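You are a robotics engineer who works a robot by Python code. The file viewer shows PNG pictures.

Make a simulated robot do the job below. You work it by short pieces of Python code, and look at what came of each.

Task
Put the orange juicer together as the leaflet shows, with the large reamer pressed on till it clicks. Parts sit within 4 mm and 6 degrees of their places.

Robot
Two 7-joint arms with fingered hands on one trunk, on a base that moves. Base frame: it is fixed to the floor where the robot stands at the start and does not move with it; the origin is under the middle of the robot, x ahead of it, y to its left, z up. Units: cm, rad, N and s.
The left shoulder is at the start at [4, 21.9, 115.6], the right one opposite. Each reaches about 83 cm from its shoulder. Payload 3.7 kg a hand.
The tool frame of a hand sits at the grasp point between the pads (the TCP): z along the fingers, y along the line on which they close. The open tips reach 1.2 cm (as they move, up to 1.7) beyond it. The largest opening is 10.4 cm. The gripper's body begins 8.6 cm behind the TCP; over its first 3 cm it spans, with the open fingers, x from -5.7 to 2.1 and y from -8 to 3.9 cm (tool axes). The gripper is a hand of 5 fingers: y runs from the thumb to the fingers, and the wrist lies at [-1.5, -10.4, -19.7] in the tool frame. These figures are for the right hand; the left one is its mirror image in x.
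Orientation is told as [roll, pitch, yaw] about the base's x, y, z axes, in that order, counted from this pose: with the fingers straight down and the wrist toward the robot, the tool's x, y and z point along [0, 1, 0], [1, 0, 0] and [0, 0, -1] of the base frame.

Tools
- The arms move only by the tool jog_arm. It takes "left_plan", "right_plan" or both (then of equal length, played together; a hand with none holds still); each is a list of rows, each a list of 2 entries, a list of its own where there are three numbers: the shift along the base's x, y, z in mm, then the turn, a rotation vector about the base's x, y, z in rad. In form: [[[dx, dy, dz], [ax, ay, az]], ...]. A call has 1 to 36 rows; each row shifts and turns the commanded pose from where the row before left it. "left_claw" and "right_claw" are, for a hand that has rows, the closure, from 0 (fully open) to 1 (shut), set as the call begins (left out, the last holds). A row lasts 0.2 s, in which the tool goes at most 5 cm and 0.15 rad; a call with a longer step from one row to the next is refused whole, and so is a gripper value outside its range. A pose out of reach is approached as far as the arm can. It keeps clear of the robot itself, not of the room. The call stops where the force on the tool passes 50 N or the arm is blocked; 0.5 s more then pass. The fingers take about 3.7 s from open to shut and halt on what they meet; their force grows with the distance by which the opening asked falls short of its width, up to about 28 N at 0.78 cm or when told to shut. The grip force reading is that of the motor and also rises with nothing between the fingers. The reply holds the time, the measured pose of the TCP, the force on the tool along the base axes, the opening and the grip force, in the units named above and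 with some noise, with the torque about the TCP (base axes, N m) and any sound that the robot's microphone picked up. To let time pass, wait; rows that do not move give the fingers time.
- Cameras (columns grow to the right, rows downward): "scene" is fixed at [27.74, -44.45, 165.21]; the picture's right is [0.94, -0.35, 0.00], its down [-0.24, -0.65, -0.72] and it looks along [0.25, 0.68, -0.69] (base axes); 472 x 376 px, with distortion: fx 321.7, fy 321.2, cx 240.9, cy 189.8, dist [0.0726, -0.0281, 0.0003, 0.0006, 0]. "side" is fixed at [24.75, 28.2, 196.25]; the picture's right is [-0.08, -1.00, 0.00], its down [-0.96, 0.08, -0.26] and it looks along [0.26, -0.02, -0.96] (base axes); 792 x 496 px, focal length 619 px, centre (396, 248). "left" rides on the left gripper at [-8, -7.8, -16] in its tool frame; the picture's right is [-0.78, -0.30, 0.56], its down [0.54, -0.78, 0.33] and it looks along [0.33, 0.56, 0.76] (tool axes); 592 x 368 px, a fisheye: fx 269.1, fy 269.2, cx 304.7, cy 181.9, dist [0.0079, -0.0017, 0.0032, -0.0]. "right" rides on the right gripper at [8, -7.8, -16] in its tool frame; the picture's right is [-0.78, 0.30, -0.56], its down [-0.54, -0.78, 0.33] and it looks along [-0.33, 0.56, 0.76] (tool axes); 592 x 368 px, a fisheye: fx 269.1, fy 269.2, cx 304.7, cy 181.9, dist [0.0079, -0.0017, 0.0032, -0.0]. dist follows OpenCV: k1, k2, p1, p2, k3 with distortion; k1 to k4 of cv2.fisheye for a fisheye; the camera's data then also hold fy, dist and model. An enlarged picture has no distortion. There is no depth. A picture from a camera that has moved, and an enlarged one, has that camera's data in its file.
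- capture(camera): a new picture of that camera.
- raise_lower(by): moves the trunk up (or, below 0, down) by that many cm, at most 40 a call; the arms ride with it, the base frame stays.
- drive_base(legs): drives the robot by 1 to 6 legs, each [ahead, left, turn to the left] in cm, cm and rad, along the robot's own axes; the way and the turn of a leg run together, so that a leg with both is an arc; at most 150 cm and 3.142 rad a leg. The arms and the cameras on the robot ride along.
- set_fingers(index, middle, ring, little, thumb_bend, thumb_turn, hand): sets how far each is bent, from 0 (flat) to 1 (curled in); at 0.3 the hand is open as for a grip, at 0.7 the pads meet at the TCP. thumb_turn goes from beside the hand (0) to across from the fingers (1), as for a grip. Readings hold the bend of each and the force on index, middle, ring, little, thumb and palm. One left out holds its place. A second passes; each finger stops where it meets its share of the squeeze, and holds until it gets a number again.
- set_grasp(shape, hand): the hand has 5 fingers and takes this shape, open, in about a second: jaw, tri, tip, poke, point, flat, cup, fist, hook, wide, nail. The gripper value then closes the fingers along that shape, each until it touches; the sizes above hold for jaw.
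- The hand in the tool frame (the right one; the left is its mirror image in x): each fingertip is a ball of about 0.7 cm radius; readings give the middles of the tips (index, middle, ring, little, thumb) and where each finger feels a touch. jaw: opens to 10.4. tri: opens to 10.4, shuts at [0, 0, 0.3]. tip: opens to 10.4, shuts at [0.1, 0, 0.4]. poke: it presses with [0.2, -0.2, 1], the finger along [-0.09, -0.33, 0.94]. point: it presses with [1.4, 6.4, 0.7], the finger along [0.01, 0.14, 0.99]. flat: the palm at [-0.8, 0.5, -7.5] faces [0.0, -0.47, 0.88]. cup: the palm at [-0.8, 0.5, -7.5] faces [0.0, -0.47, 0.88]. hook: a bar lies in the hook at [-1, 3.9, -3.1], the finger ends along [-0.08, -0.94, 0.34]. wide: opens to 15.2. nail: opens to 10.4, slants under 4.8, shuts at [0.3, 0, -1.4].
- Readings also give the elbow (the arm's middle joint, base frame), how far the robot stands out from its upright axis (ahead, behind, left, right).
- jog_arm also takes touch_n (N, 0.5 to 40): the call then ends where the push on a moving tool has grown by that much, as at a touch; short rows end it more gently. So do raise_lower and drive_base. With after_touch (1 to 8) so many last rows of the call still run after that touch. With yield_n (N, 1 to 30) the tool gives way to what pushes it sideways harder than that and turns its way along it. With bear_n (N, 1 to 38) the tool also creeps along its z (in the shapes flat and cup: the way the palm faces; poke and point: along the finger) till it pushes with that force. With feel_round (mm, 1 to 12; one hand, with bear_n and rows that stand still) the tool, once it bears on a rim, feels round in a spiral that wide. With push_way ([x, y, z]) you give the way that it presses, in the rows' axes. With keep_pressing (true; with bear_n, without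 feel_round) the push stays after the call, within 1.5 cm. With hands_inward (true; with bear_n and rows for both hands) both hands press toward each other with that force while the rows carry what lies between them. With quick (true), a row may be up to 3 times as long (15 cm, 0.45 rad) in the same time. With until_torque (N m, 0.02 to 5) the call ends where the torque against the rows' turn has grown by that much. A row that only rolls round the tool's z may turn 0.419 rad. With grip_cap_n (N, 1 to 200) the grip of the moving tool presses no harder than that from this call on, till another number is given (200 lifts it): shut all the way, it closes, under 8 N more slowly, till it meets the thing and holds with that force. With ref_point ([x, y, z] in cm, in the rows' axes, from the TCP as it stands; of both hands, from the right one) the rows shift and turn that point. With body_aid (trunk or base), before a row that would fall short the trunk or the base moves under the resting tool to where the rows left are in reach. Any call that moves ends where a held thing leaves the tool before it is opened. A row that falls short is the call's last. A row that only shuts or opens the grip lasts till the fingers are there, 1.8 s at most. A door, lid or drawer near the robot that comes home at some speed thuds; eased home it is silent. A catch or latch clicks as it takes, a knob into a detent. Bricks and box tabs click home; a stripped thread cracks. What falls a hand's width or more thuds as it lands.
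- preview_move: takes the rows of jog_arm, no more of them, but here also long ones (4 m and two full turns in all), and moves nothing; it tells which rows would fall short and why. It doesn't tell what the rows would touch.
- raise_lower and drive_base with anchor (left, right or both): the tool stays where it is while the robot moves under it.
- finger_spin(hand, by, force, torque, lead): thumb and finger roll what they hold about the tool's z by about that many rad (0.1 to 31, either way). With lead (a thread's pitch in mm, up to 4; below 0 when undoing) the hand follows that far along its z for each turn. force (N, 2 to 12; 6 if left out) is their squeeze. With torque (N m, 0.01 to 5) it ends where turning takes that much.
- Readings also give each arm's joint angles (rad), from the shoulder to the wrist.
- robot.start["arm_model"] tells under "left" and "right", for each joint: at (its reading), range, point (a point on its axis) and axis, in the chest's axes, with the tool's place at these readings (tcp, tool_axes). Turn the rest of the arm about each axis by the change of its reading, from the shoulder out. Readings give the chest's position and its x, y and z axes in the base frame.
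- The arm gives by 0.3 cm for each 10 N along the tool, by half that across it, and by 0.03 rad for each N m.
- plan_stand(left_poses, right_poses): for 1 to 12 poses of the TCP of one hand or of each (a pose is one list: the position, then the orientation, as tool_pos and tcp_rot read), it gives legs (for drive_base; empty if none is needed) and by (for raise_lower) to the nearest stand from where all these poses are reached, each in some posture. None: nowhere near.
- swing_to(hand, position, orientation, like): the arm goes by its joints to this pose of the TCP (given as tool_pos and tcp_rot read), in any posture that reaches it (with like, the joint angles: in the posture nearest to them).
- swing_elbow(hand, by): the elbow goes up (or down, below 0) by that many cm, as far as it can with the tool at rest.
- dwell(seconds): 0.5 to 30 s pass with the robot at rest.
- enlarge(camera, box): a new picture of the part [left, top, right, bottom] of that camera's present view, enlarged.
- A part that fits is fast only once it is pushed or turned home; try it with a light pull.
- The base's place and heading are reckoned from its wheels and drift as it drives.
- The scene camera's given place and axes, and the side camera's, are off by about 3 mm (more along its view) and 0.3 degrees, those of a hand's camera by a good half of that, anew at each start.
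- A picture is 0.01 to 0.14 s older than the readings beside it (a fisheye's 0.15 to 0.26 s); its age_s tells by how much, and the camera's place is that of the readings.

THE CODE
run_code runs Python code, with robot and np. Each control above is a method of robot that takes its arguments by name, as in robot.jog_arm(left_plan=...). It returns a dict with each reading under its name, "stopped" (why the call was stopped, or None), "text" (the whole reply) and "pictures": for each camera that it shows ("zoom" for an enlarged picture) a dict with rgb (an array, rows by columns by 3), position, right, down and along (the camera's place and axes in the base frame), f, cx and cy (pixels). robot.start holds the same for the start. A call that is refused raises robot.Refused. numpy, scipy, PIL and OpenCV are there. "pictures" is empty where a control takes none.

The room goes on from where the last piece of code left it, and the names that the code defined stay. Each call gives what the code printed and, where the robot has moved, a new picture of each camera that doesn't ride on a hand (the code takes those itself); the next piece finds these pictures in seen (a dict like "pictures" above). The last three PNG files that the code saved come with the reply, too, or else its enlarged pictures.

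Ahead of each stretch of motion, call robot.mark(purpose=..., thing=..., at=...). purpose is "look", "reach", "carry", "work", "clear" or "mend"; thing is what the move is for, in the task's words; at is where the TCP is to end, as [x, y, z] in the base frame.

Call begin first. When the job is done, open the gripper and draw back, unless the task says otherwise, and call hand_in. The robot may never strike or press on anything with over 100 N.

Request:
begin()

```text
The code runs in /workdir/runs/start0.
time_s: 0.0
left_tool_pos: [31.32, 29.13, 127.09]
left_tcp_rot: [-0.001, 0.001, 0.003]
left_contact_force: [-0.2, 0.2, 0.1]
left_torque: [0.01, 0.03, -0.01]
left_grip_width: 10.37
left_finger_force: 0.0
left_shape: jaw
left_bend: [0.3, 0.3, 0.3, 0.3, 0.3, 0.97]
left_finger forces: [0.0, 0.0, 0.0, 0.0, 0.0, 0.0]
left_fingertips: [[-0.61, 5.77, 0.32], [1.09, 5.93, 0.47], [2.84, 5.99, -0.01], [4.3, 5.77, -1.91], [0.0, -5.93, 0.18]]
left_joint angles: [0.222, 2.129, 0.668, 1.993, 2.1, -1.515, 0.707]
left_elbow: [1.62, 48.13, 133.7]
right_tool_pos: [29.49, -2.13, 121.29]
right_tcp_rot: [0.001, 0.0, -0.001]
right_contact_force: [0.0, 0.9, -0.3]
right_torque: [0.01, 0.0, 0.0]
right_grip_width: 10.35
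right_finger_force: 0.0
right_shape: jaw
right_bend: [0.3, 0.3, 0.3, 0.3, 0.3, 0.97]
right_finger forces: [0.0, 0.0, 0.1, 0.0, 0.0, 0.1]
right_fingertips: [[0.57, 5.68, 0.27], [-1.0, 5.94, 0.39], [-2.76, 5.89, -0.06], [-4.31, 5.65, -1.95], [-0.02, -5.88, 0.16]]
right_joint angles: [2.337, 0.387, -1.29, 2.07, -1.311, 1.799, -1.41]
right_elbow: [25.25, -31.91, 136.95]
trunk travel left (down, up): [-39.3, 7.8]
robot x, y, heading: [-0.14, -0.08, -0.001]
stands out: [38.8, 34.9, 56.2, 38.4]
chest position: [0.01, 0.11, 115.68]
chest axes: [[1.0, 0.0, -0.0004], [0.0, 1.0, -0.0012], [0.0004, 0.0012, 1.0]]
at 0 s; pictures: scene, side
```

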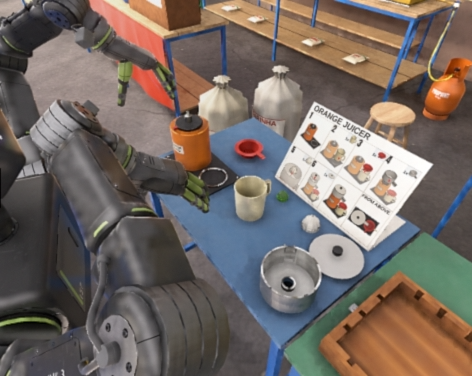

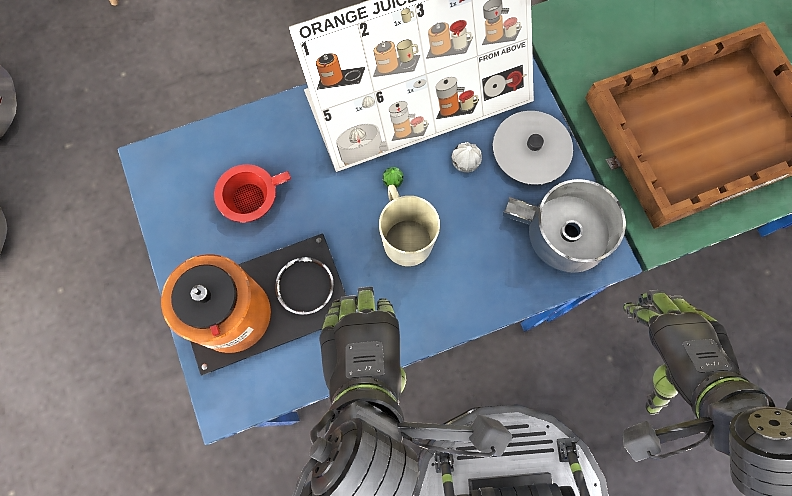

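```python
from PIL import Image
import json
def save(p,name):
    Image.fromarray(np.asarray(p['rgb']).astype(np.uint8)).save(name)
def zoom(cam,box,name):
    r=robot.enlarge(camera=cam,box=box)
    p=r['pictures']['zoom']
    save(p,name)
    return p
p=zoom('scene',[270,95,440,255],'a.png')
print({k:v for k,v in p.items() if k!='rgb'},p['rgb'].shape)
p=zoom('side',[285,0,540,175],'b.png')
print(robot.start.keys())
print(robot.start['arm_model'])
```

```text
{'position': array([ 27.74, -44.45, 165.21]), 'right': array([ 0.9385, -0.3453,  0.    ]), 'down': array([-0.2386, -0.6486, -0.7228]), 'along': array([ 0.2496,  0.6783, -0.6911]), 'f': 759.6, 'cx': -27.7, 'cy': 222.6, 'age_s': 0.092} (376, 472, 3)
dict_keys(['stopped', 'text', 'time_s', 'left_tool_pos', 'left_tcp_rot', 'left_contact_force', 'left_torque', 'left_grip_width', 'left_finger_force', 'left_shape', 'left_bend', 'left_finger forces', 'left_fingertips', 'left_joint angles', 'left_elbow', 'right_tool_pos', 'right_tcp_rot', 'right_contact_force', 'right_torque', 'right_grip_width', 'right_finger_force', 'right_shape', 'right_bend', 'right_finger forces', 'right_fingertips', 'right_joint angles', 'right_elbow', 'trunk travel left (down, up)', 'robot x, y, heading', 'stands out', 'chest position', 'chest axes', 'pictures', 'arm_model'])
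{'left': {'at': [0.22096, 2.1293, 0.66898, 1.99369, 2.09963, -1.51442, 0.70756], 'range': [[-1.15192, 2.96706], [-0.40143, 2.56563], [-2.56563, 2.56563], [0.03491, 2.51327], [-2.86234, 2.86234], [-2.00713, 2.00713], [-3.00197, 3.00197]], 'point': [[3.95, 14.92, 0.08], [3.95, 21.77, 0.09], [2.85, 29.83, 5.02], [1.56, 47.99, 17.89], [7.88, 43.19, 23.26], [20.63, 30.29, 31.46], [23.95, 30.29, 27.07]], 'axis': [[0.0, -1.0, -0.0012], [0.9756, -0.0003, 0.2196], [0.1164, -0.8474, -0.5181], [0.7511, 0.4164, -0.5123], [-0.6404, 0.6482, -0.412], [-0.5176, -0.7605, -0.392], [-0.6026, -0.0012, 0.798]], 'slides': [False, False, False, False, False, False, False], 'tcp': [31.1, 28.81, 11.75], 'tool_axes': [[-0.0013, 1.0, 0.0005], [1.0, 0.0013, 0.001], [0.001, 0.0005, -1.0]]}, 'right': {'at': [2.33717, 0.38781, -1.28893, 2.07031, -1.31004, 1.79909, -1.41075], 'range': [[-1.15192, 2.96706], [-0.40143, 2.56563], [-2.56563, 2.56563], [0.03491, 2.51327], [-2.86234, 2.86234], [-2.00713, 2.00713], [-3.00197, 3.00197]], 'point': [[3.95, -15.21, 0.04], [3.95, -22.06, 0.03], [10.3, -25.66, 6.14], [25.24, -32.3, 21.3], [24.05, -23.11, 23.71], [18.89, -3.96, 25.51], [22.2, -3.95, 21.12]], 'axis': [[0.0, -1.0, -0.0012], [0.6939, 0.0009, -0.7201], [0.6666, -0.379, 0.6418], [-0.7422, -0.2582, 0.6184], [-0.259, 0.9616, 0.0907], [-0.7885, -0.1563, -0.5949], [0.602, 0.0022, -0.7985]], 'slides': [False, False, False, False, False, False, False], 'tcp': [29.34, -2.4, 5.8], 'tool_axes': [[0.0012, 1.0, 0.0036], [1.0, -0.0012, 0.0002], [0.0002, 0.0036, -1.0]]}}
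at 0 s; pictures: a.png, b.png
```

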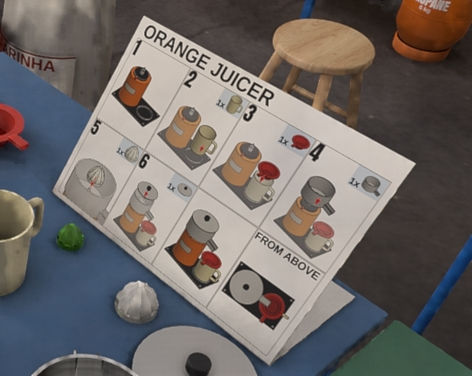

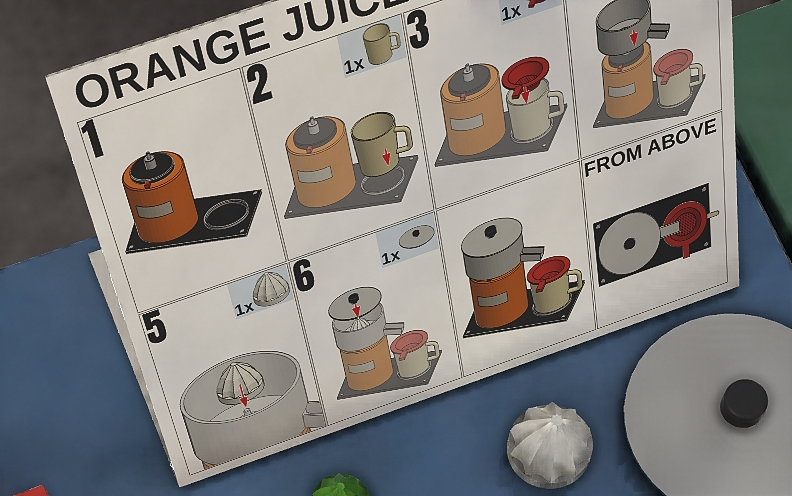

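```python
p=zoom('side',[420,40,540,125],'a.png')
p=zoom('side',[410,0,535,65],'b.png')
p=zoom('side',[305,15,425,100],'c.png')
```

```text
at 0 s; pictures: a.png, b.png, c.png
```

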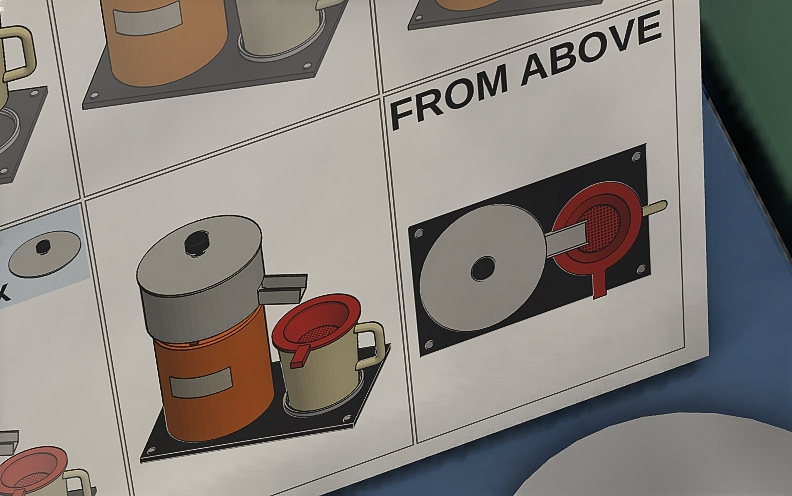

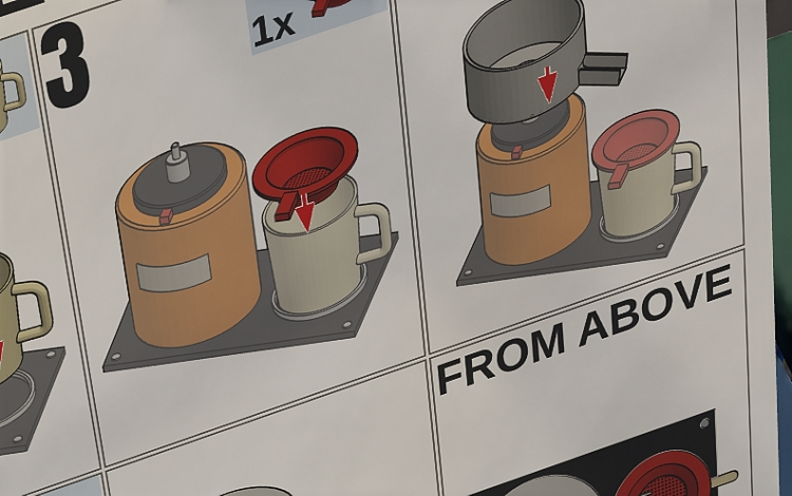

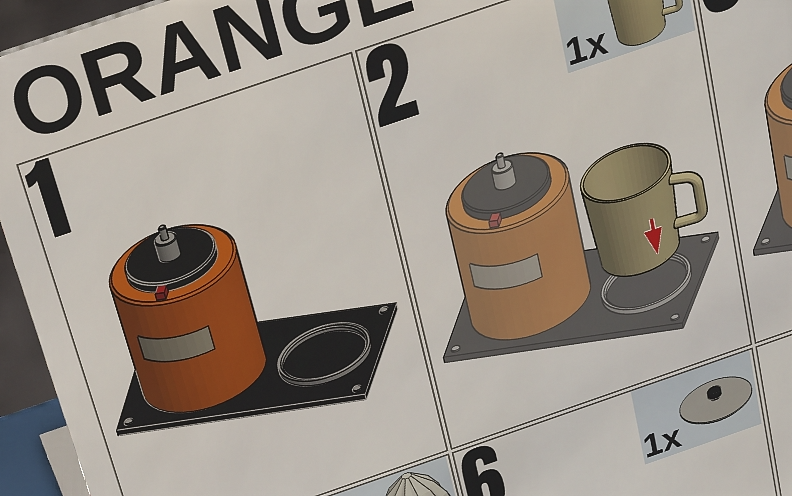

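```python
p=zoom('side',[320,80,440,170],'a.png')
p=zoom('side',[150,225,360,385],'b.png')
p=zoom('side',[440,100,640,285],'c.png')
```

```text
at 0 s; pictures: a.png, b.png, c.png
```

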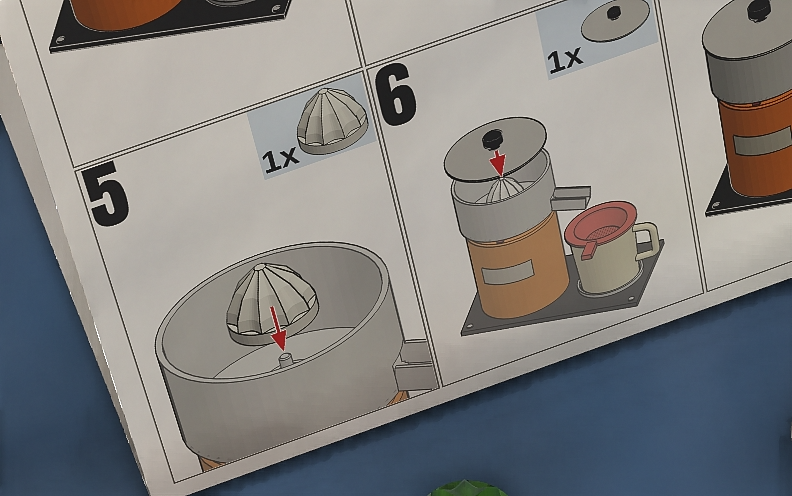

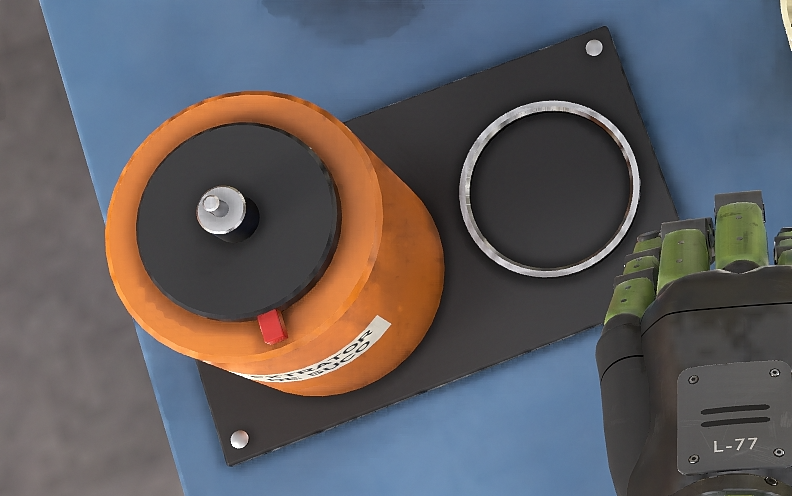

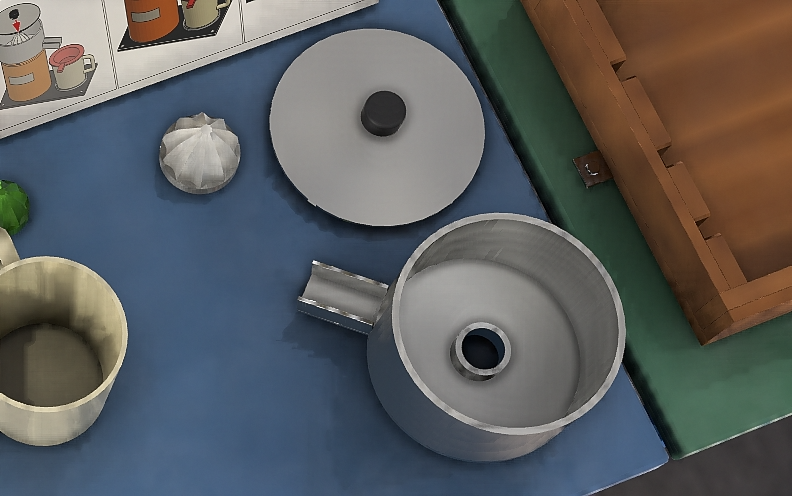

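```python
Z={}
Z['sc_base']=zoom('scene',[150,105,250,205],'a.png')
Z['sc_jug']=zoom('scene',[222,130,325,240],'b.png')
Z['sc_bowl']=zoom('scene',[250,215,370,320],'c.png')
```

```text
at 0 s; pictures: a.png, b.png, c.png
```

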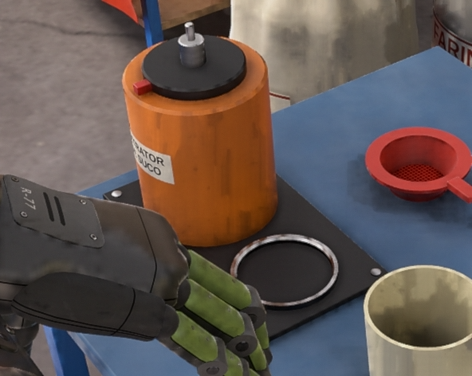

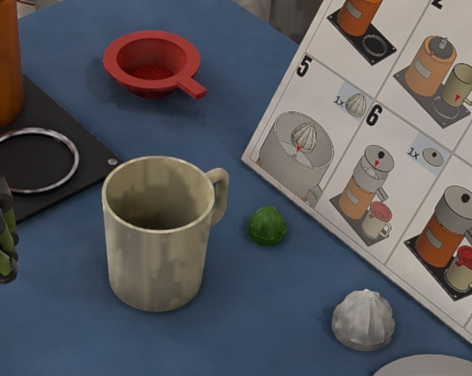

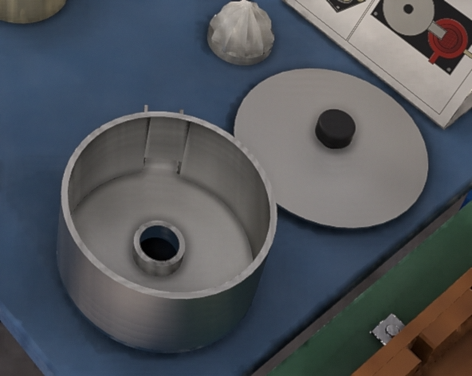

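```python
def cap(cam,name=None):
    r=robot.capture(camera=cam)
    p=r['pictures'][cam]
    if name: save(p,name)
    return p
Z['l0']=cap('left','a.png'); Z['r0']=cap('right','b.png')
print({k:v for k,v in Z['l0'].items() if k!='rgb'})
Z['sd_jug']=zoom('side',[200,140,460,290],'c.png')
```

```text
{'position': array([ 23.5 ,  21.15, 143.21]), 'right': array([-0.2948, -0.7787, -0.5538]), 'down': array([-0.7782,  0.532 , -0.3339]), 'along': array([ 0.5546,  0.3325, -0.7628]), 'f': 269.1, 'cx': 304.7, 'cy': 181.9, 'fy': 269.2, 'dist': array([ 0.0079, -0.0017,  0.0032, -0.    ]), 'model': 'fisheye', 'age_s': 0.182}
at 0 s; pictures: a.png, b.png, c.png
```

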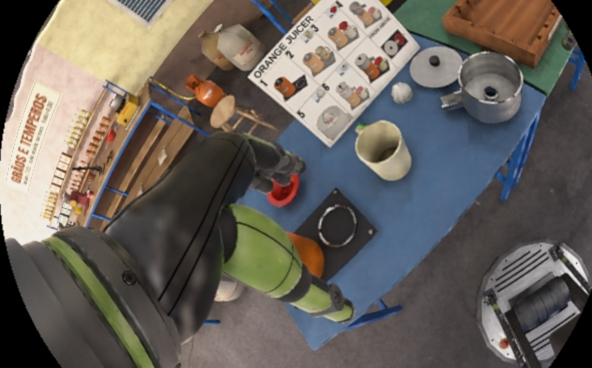

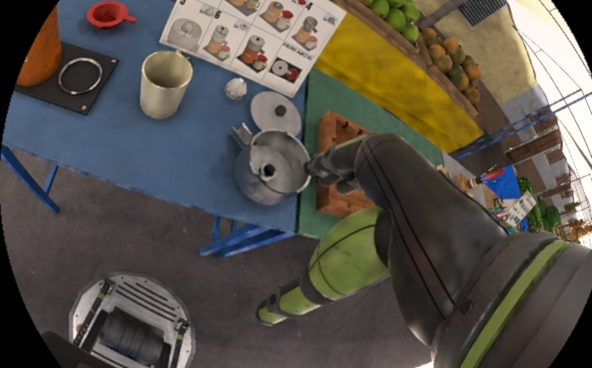

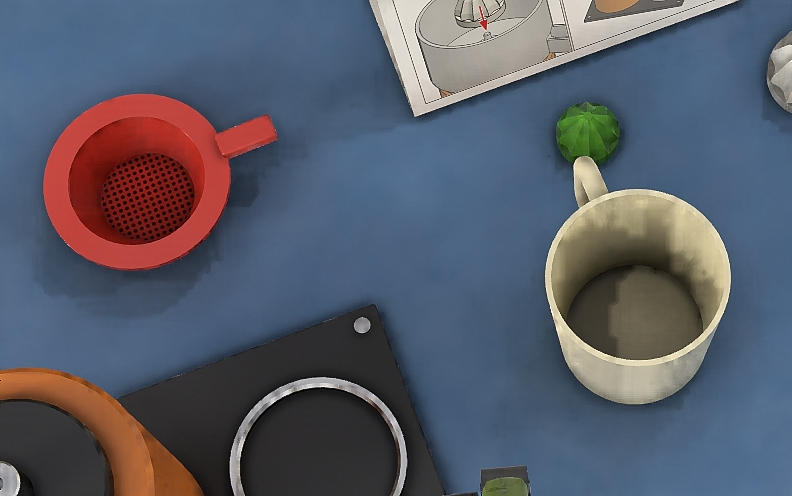

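```python
import cv2
from scipy.spatial.transform import Rotation as Rot
from scipy.optimize import least_squares
np.set_printoptions(precision=3,suppress=True,linewidth=150)
def camR(p): return np.array([p['right'],p['down'],p['along']],float)
def ray(p,u,v):
    fy=p.get('fy',p['f'])
    K=np.array([[p['f'],0,p['cx']],[0,fy,p['cy']],[0,0,1.]])
    if p.get('model')=='fisheye':
        x=cv2.fisheye.undistortPoints(np.array([[[u,v]]],float),K,np.array(p['dist'],float).reshape(4,1))[0,0]
    elif p.get('dist') is not None:
        x=cv2.undistortPoints(np.array([[[u,v]]],float),K,np.array(p['dist'],float))[0,0]
    else: x=[(u-p['cx'])/p['f'],(v-p['cy'])/fy]
    d=camR(p).T@np.array([x[0],x[1],1.]); return np.array(p['position'],float),d/np.linalg.norm(d)
def proj(p,X):
    X=np.atleast_2d(np.array(X,float)); c=(X-np.array(p['position']))@camR(p).T
    fy=p.get('fy',p['f'])
    K=np.array([[p['f'],0,p['cx']],[0,fy,p['cy']],[0,0,1.]])
    if p.get('model')=='fisheye':
        return cv2.fisheye.projectPoints(c.reshape(-1,1,3),np.zeros(3),np.zeros(3),K,np.array(p['dist'],float).reshape(4,1))[0].reshape(-1,2)
    if p.get('dist') is not None:
        return cv2.projectPoints(c.reshape(-1,1,3),np.zeros(3),np.zeros(3),K,np.array(p['dist'],float))[0].reshape(-1,2)
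    return np.stack([p['f']*c[:,0]/c[:,2]+p['cx'],fy*c[:,1]/c[:,2]+p['cy']],1)
def tri(obs):
    A=np.zeros((3,3));b=np.zeros(3);rs=[]
    for p,u,v in obs:
        o,d=ray(p,u,v);M=np.eye(3)-np.outer(d,d);A+=M;b+=M@o;rs.append((o,M))
    X=np.linalg.solve(A,b)
    return X,np.array([np.linalg.norm(M@(X-o)) for o,M in rs])
def onz(p,u,v,z):
    o,d=ray(p,u,v);return o+d*(z-o[2])/d[2]
Z['sd_base']=zoom('side',[150,225,360,385],'x.png')
Z['sd_bowl']=zoom('side',[440,100,640,285],'x.png')
for n,o in dict(
 shaft=[(Z['sc_base'],190,25),(Z['sd_base'],211,203)],
 screwFR=[(Z['sc_base'],376,271),(Z['sd_base'],594,47)],
 screwNL=[(Z['sc_base'],116,193),(Z['sd_base'],239,438)],
 key=[(Z['sc_base'],142,85),(Z['sd_base'],271,326)],
 knob=[(Z['sc_bowl'],336,123),(Z['sd_bowl'],385,109)],
 reamer=[(Z['sc_jug'],367,292),(Z['sd_bowl'],207,129)],
 strh=[(Z['sc_jug'],202,92),(Z['sd_jug'],273,126)],
 tube=[(Z['sc_bowl'],160,240),(Z['sd_bowl'],483,348)],
 jugrim=[(Z['sc_jug'],158,193),(Z['sd_jug'],638,277)],
 strrim=[(Z['sc_jug'],152,60),(Z['sd_jug'],137,181)],
 leaf=[(Z['sc_jug'],243,158),(Z['sd_jug'],416,116)],
 ).items(): print(n,*tri(o))
import os; os.remove('x.png')
Z['l_a']=zoom('left',[290,100,430,260],'a.png')
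Z['r_a']=zoom('right',[10,0,200,130],'b.png')
Z['r_b']=zoom('right',[210,70,320,210],'c.png')
print({k:v for k,v in Z['r_b'].items() if k!='rgb'})
```

```text
shaft [ 45.002  56.153 106.991] [0.013 0.013]
screwFR [57.39  39.927 86.217] [0.014 0.014]
screwNL [35.897 60.957 86.333] [0.095 0.095]
key [ 39.58   54.546 102.674] [0.023 0.023]
knob [72.852 -2.122 88.864] [0.071 0.071]
reamer [71.671 10.777 90.182] [0.132 0.132]
strh [69.618 44.456 89.021] [0.023 0.023]
tube [55.097 -6.458 88.438] [0.037 0.037]
jugrim [55.921 23.442 96.419] [0.006 0.006]
strrim [66.951 52.945 88.285] [0.014 0.014]
leaf [70.988 35.954 85.755] [0.062 0.062]
{'position': array([ 21.71,   5.92, 137.28]), 'right': array([ 0.295, -0.778,  0.555]), 'down': array([-0.778, -0.533, -0.333]), 'along': array([ 0.555, -0.333, -0.762]), 'f': 1038.4, 'cx': 467.1, 'cy': 478.5, 'age_s': 0.217}
at 0 s; pictures: a.png, b.png, c.png
```

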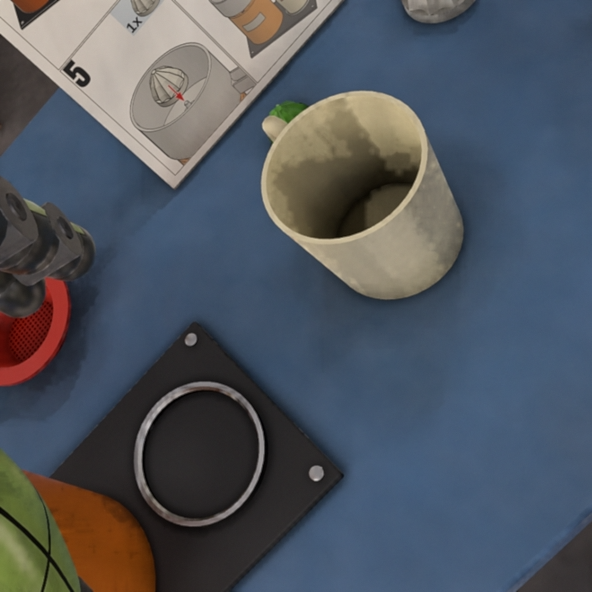

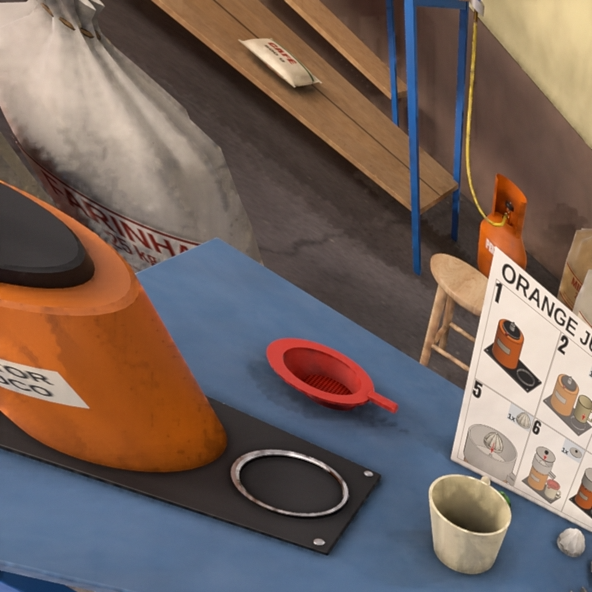

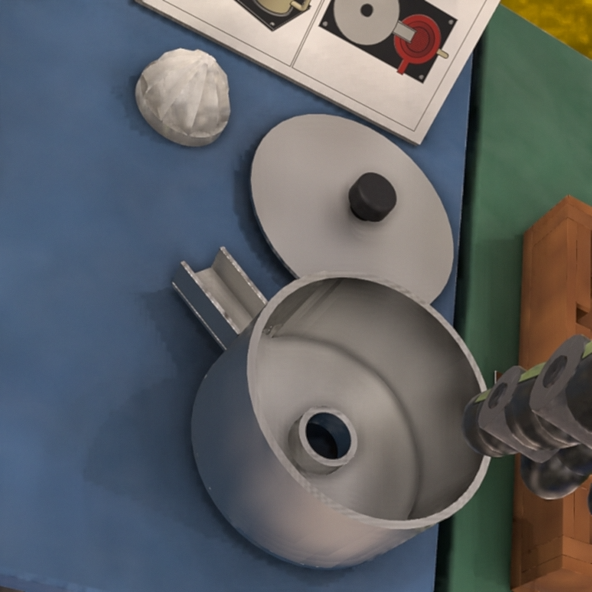

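```python
full={c:cap(c) for c in ['scene','side','left','right']}
def zoom_at(cam,X,half,name=None,ref=None):
    pf=ref if ref is not None else cap(cam)
    u,v=proj(pf,X)[0]; d=np.linalg.norm(np.array(X)-pf['position'])
    h=half/d*pf['f']
    H,W=pf['rgb'].shape[:2]
    asp=1 if cam in('left','right') else W/H
    box=[max(0,u-h*asp),max(0,v-h),min(W,u+h*asp),min(H,v+h)]
    p=robot.enlarge(camera=cam,box=[int(round(b)) for b in box])['pictures']['zoom']
    p['cam']=cam
    if name: save(p,name)
    return p
C={}
objs=dict(top=([45,56,103],10),ring=([49.5,42.5,86],10),jug=([57,23.5,91],10),strn=([67.5,51,87],9),bowl=([55.5,-4.5,89],12),ream=([71.7,10.8,87.5],6),lid=([72.8,-2.1,86],10))
for n,(X,h) in objs.items():
    for c in full:
        try: C[n,c]=zoom_at(c,X,h,ref=full[c])
        except Exception as e: print(n,c,e)
def mosaic(ims,name,cols=2,h=560):
    ims=[np.asarray(i['rgb'] if isinstance(i,dict) else i).astype(np.uint8) for i in ims]
    ims=[cv2.resize(i,(int(i.shape[1]*h/i.shape[0]),h),interpolation=cv2.INTER_CUBIC) for i in ims]
    rows=[np.hstack(ims[k:k+cols]) for k in range(0,len(ims),cols)]
    W=max(r.shape[1] for r in rows)
    Image.fromarray(np.vstack([np.pad(r,((0,0),(0,W-r.shape[1]),(0,0))) for r in rows])).save(name)
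mosaic([C['top',c] for c in ['scene','side']],'a.png')
mosaic([C['jug',c] for c in ['scene','left','side','right']],'b.png')
mosaic([C['bowl',c] for c in ['scene','left','side','right']],'c.png')
```

```text
at 0 s; pictures: a.png, b.png, c.png
```

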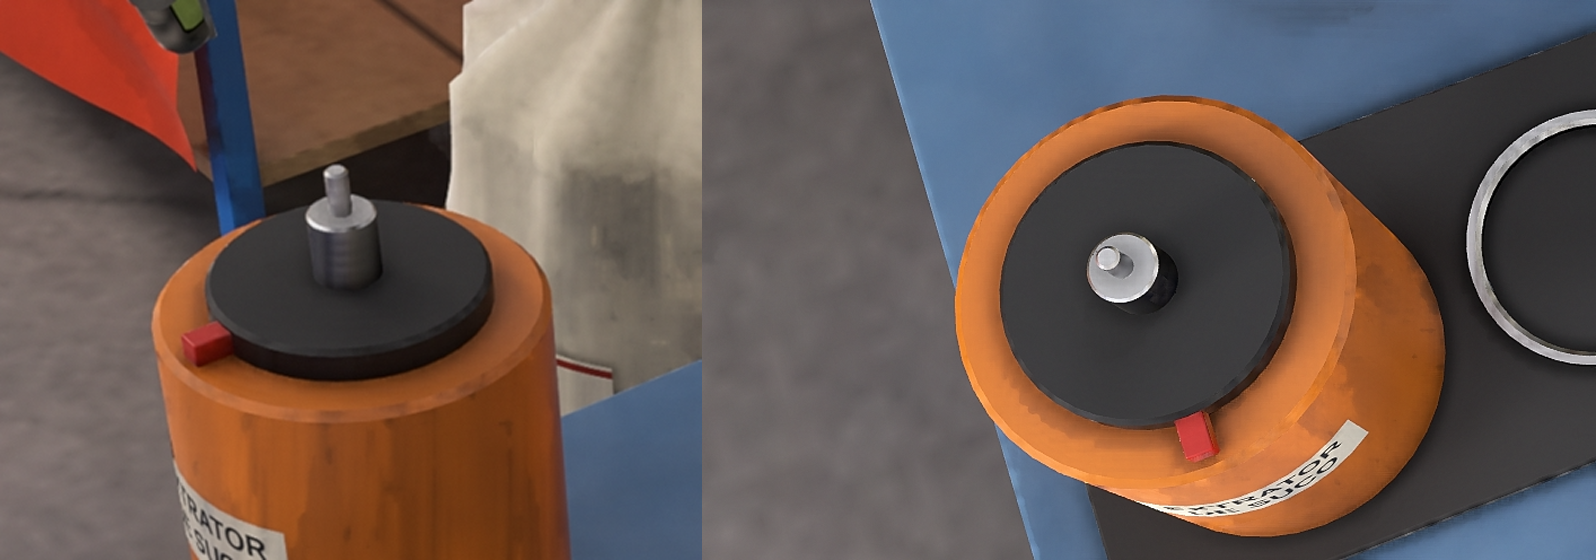

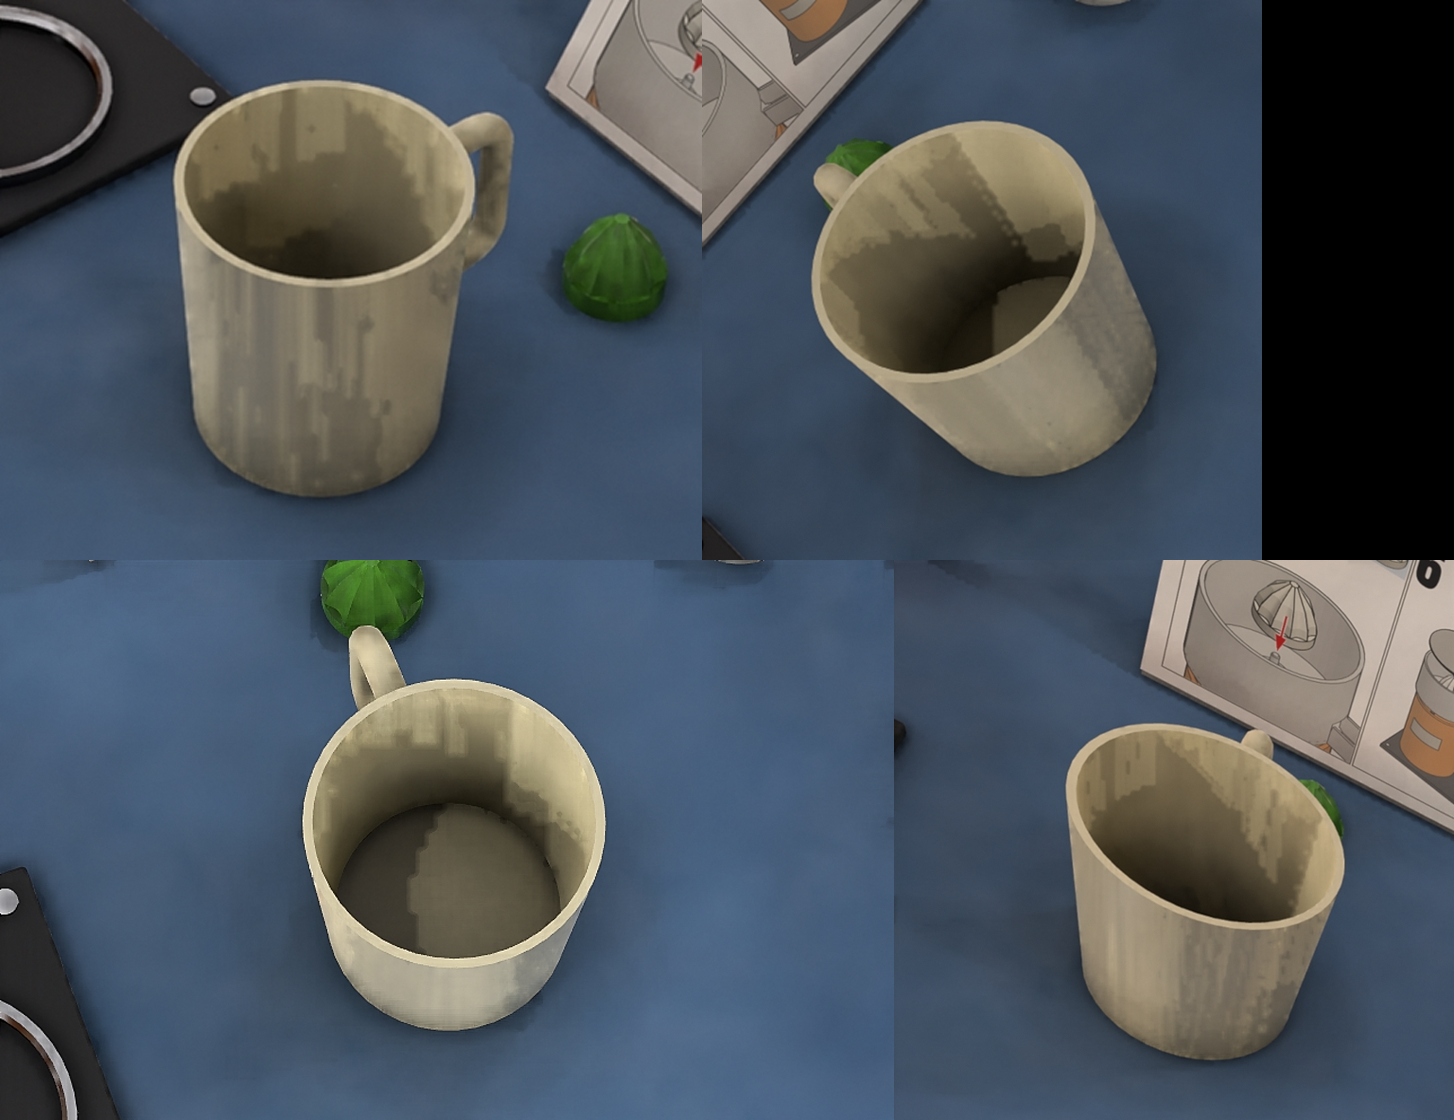

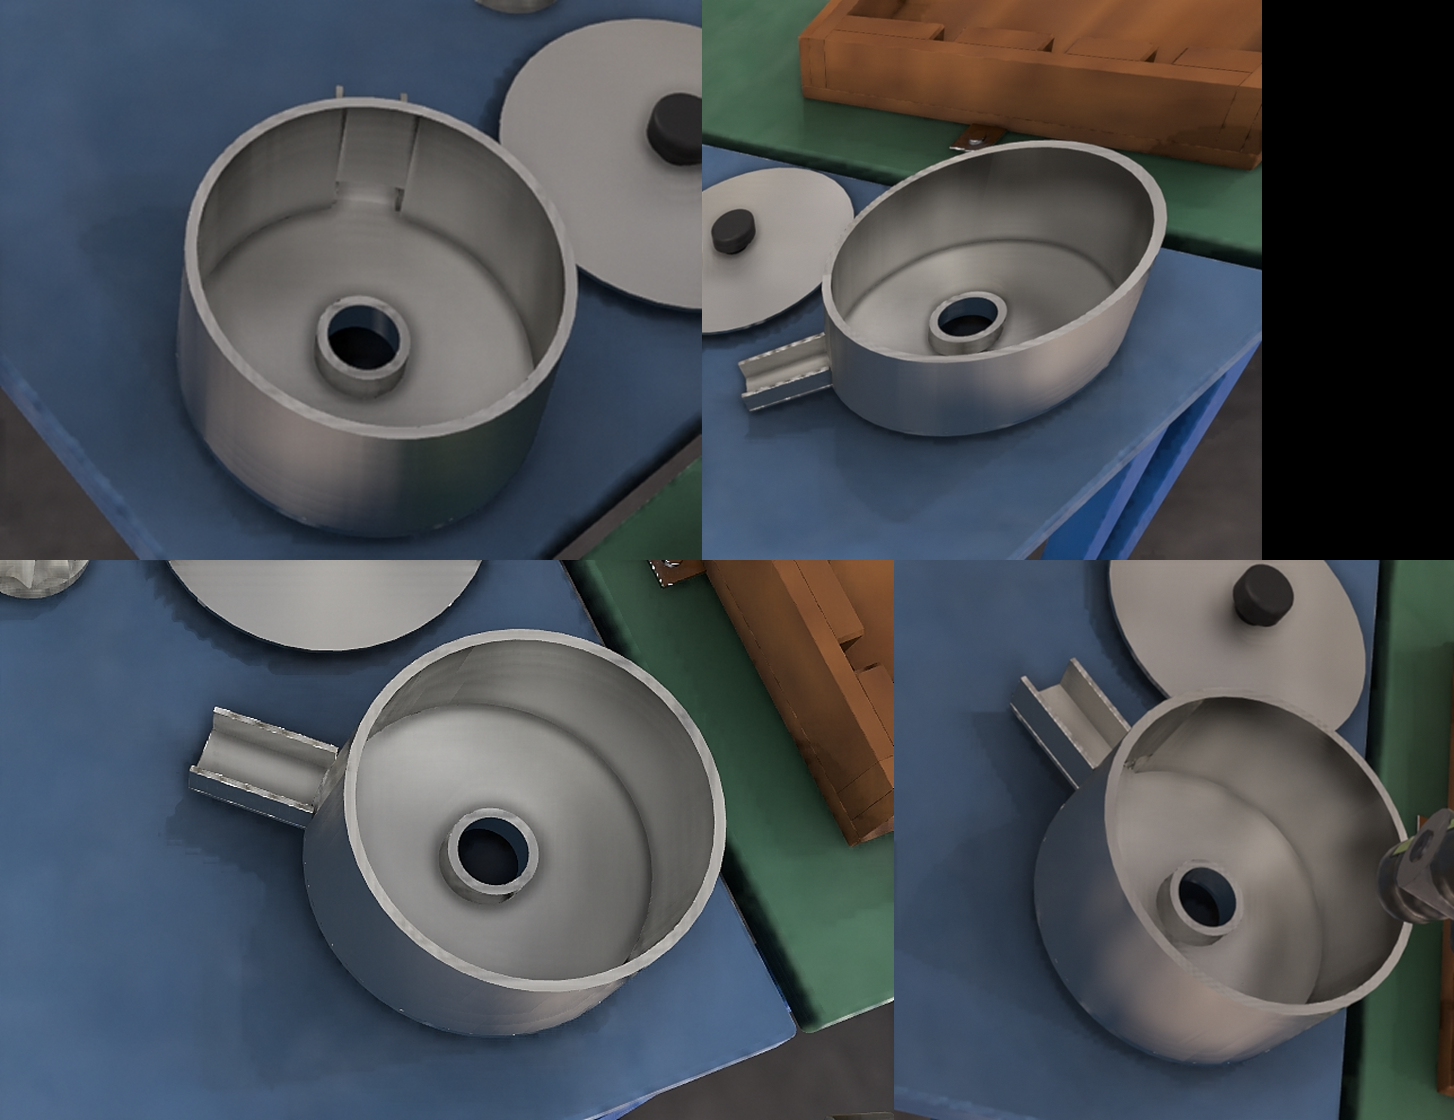

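```python
mosaic([C['ring',c] for c in ['scene','left','side','right']],'a.png')
mosaic([C['strn',c] for c in ['scene','left','side','right']],'b.png')
mosaic([C['ream',c] for c in ['scene','left','side','right']]+[C['lid',c] for c in ['scene','left','side','right']],'c.png',cols=4,h=400)
```

```text
at 0 s; pictures: a.png, b.png, c.png
```

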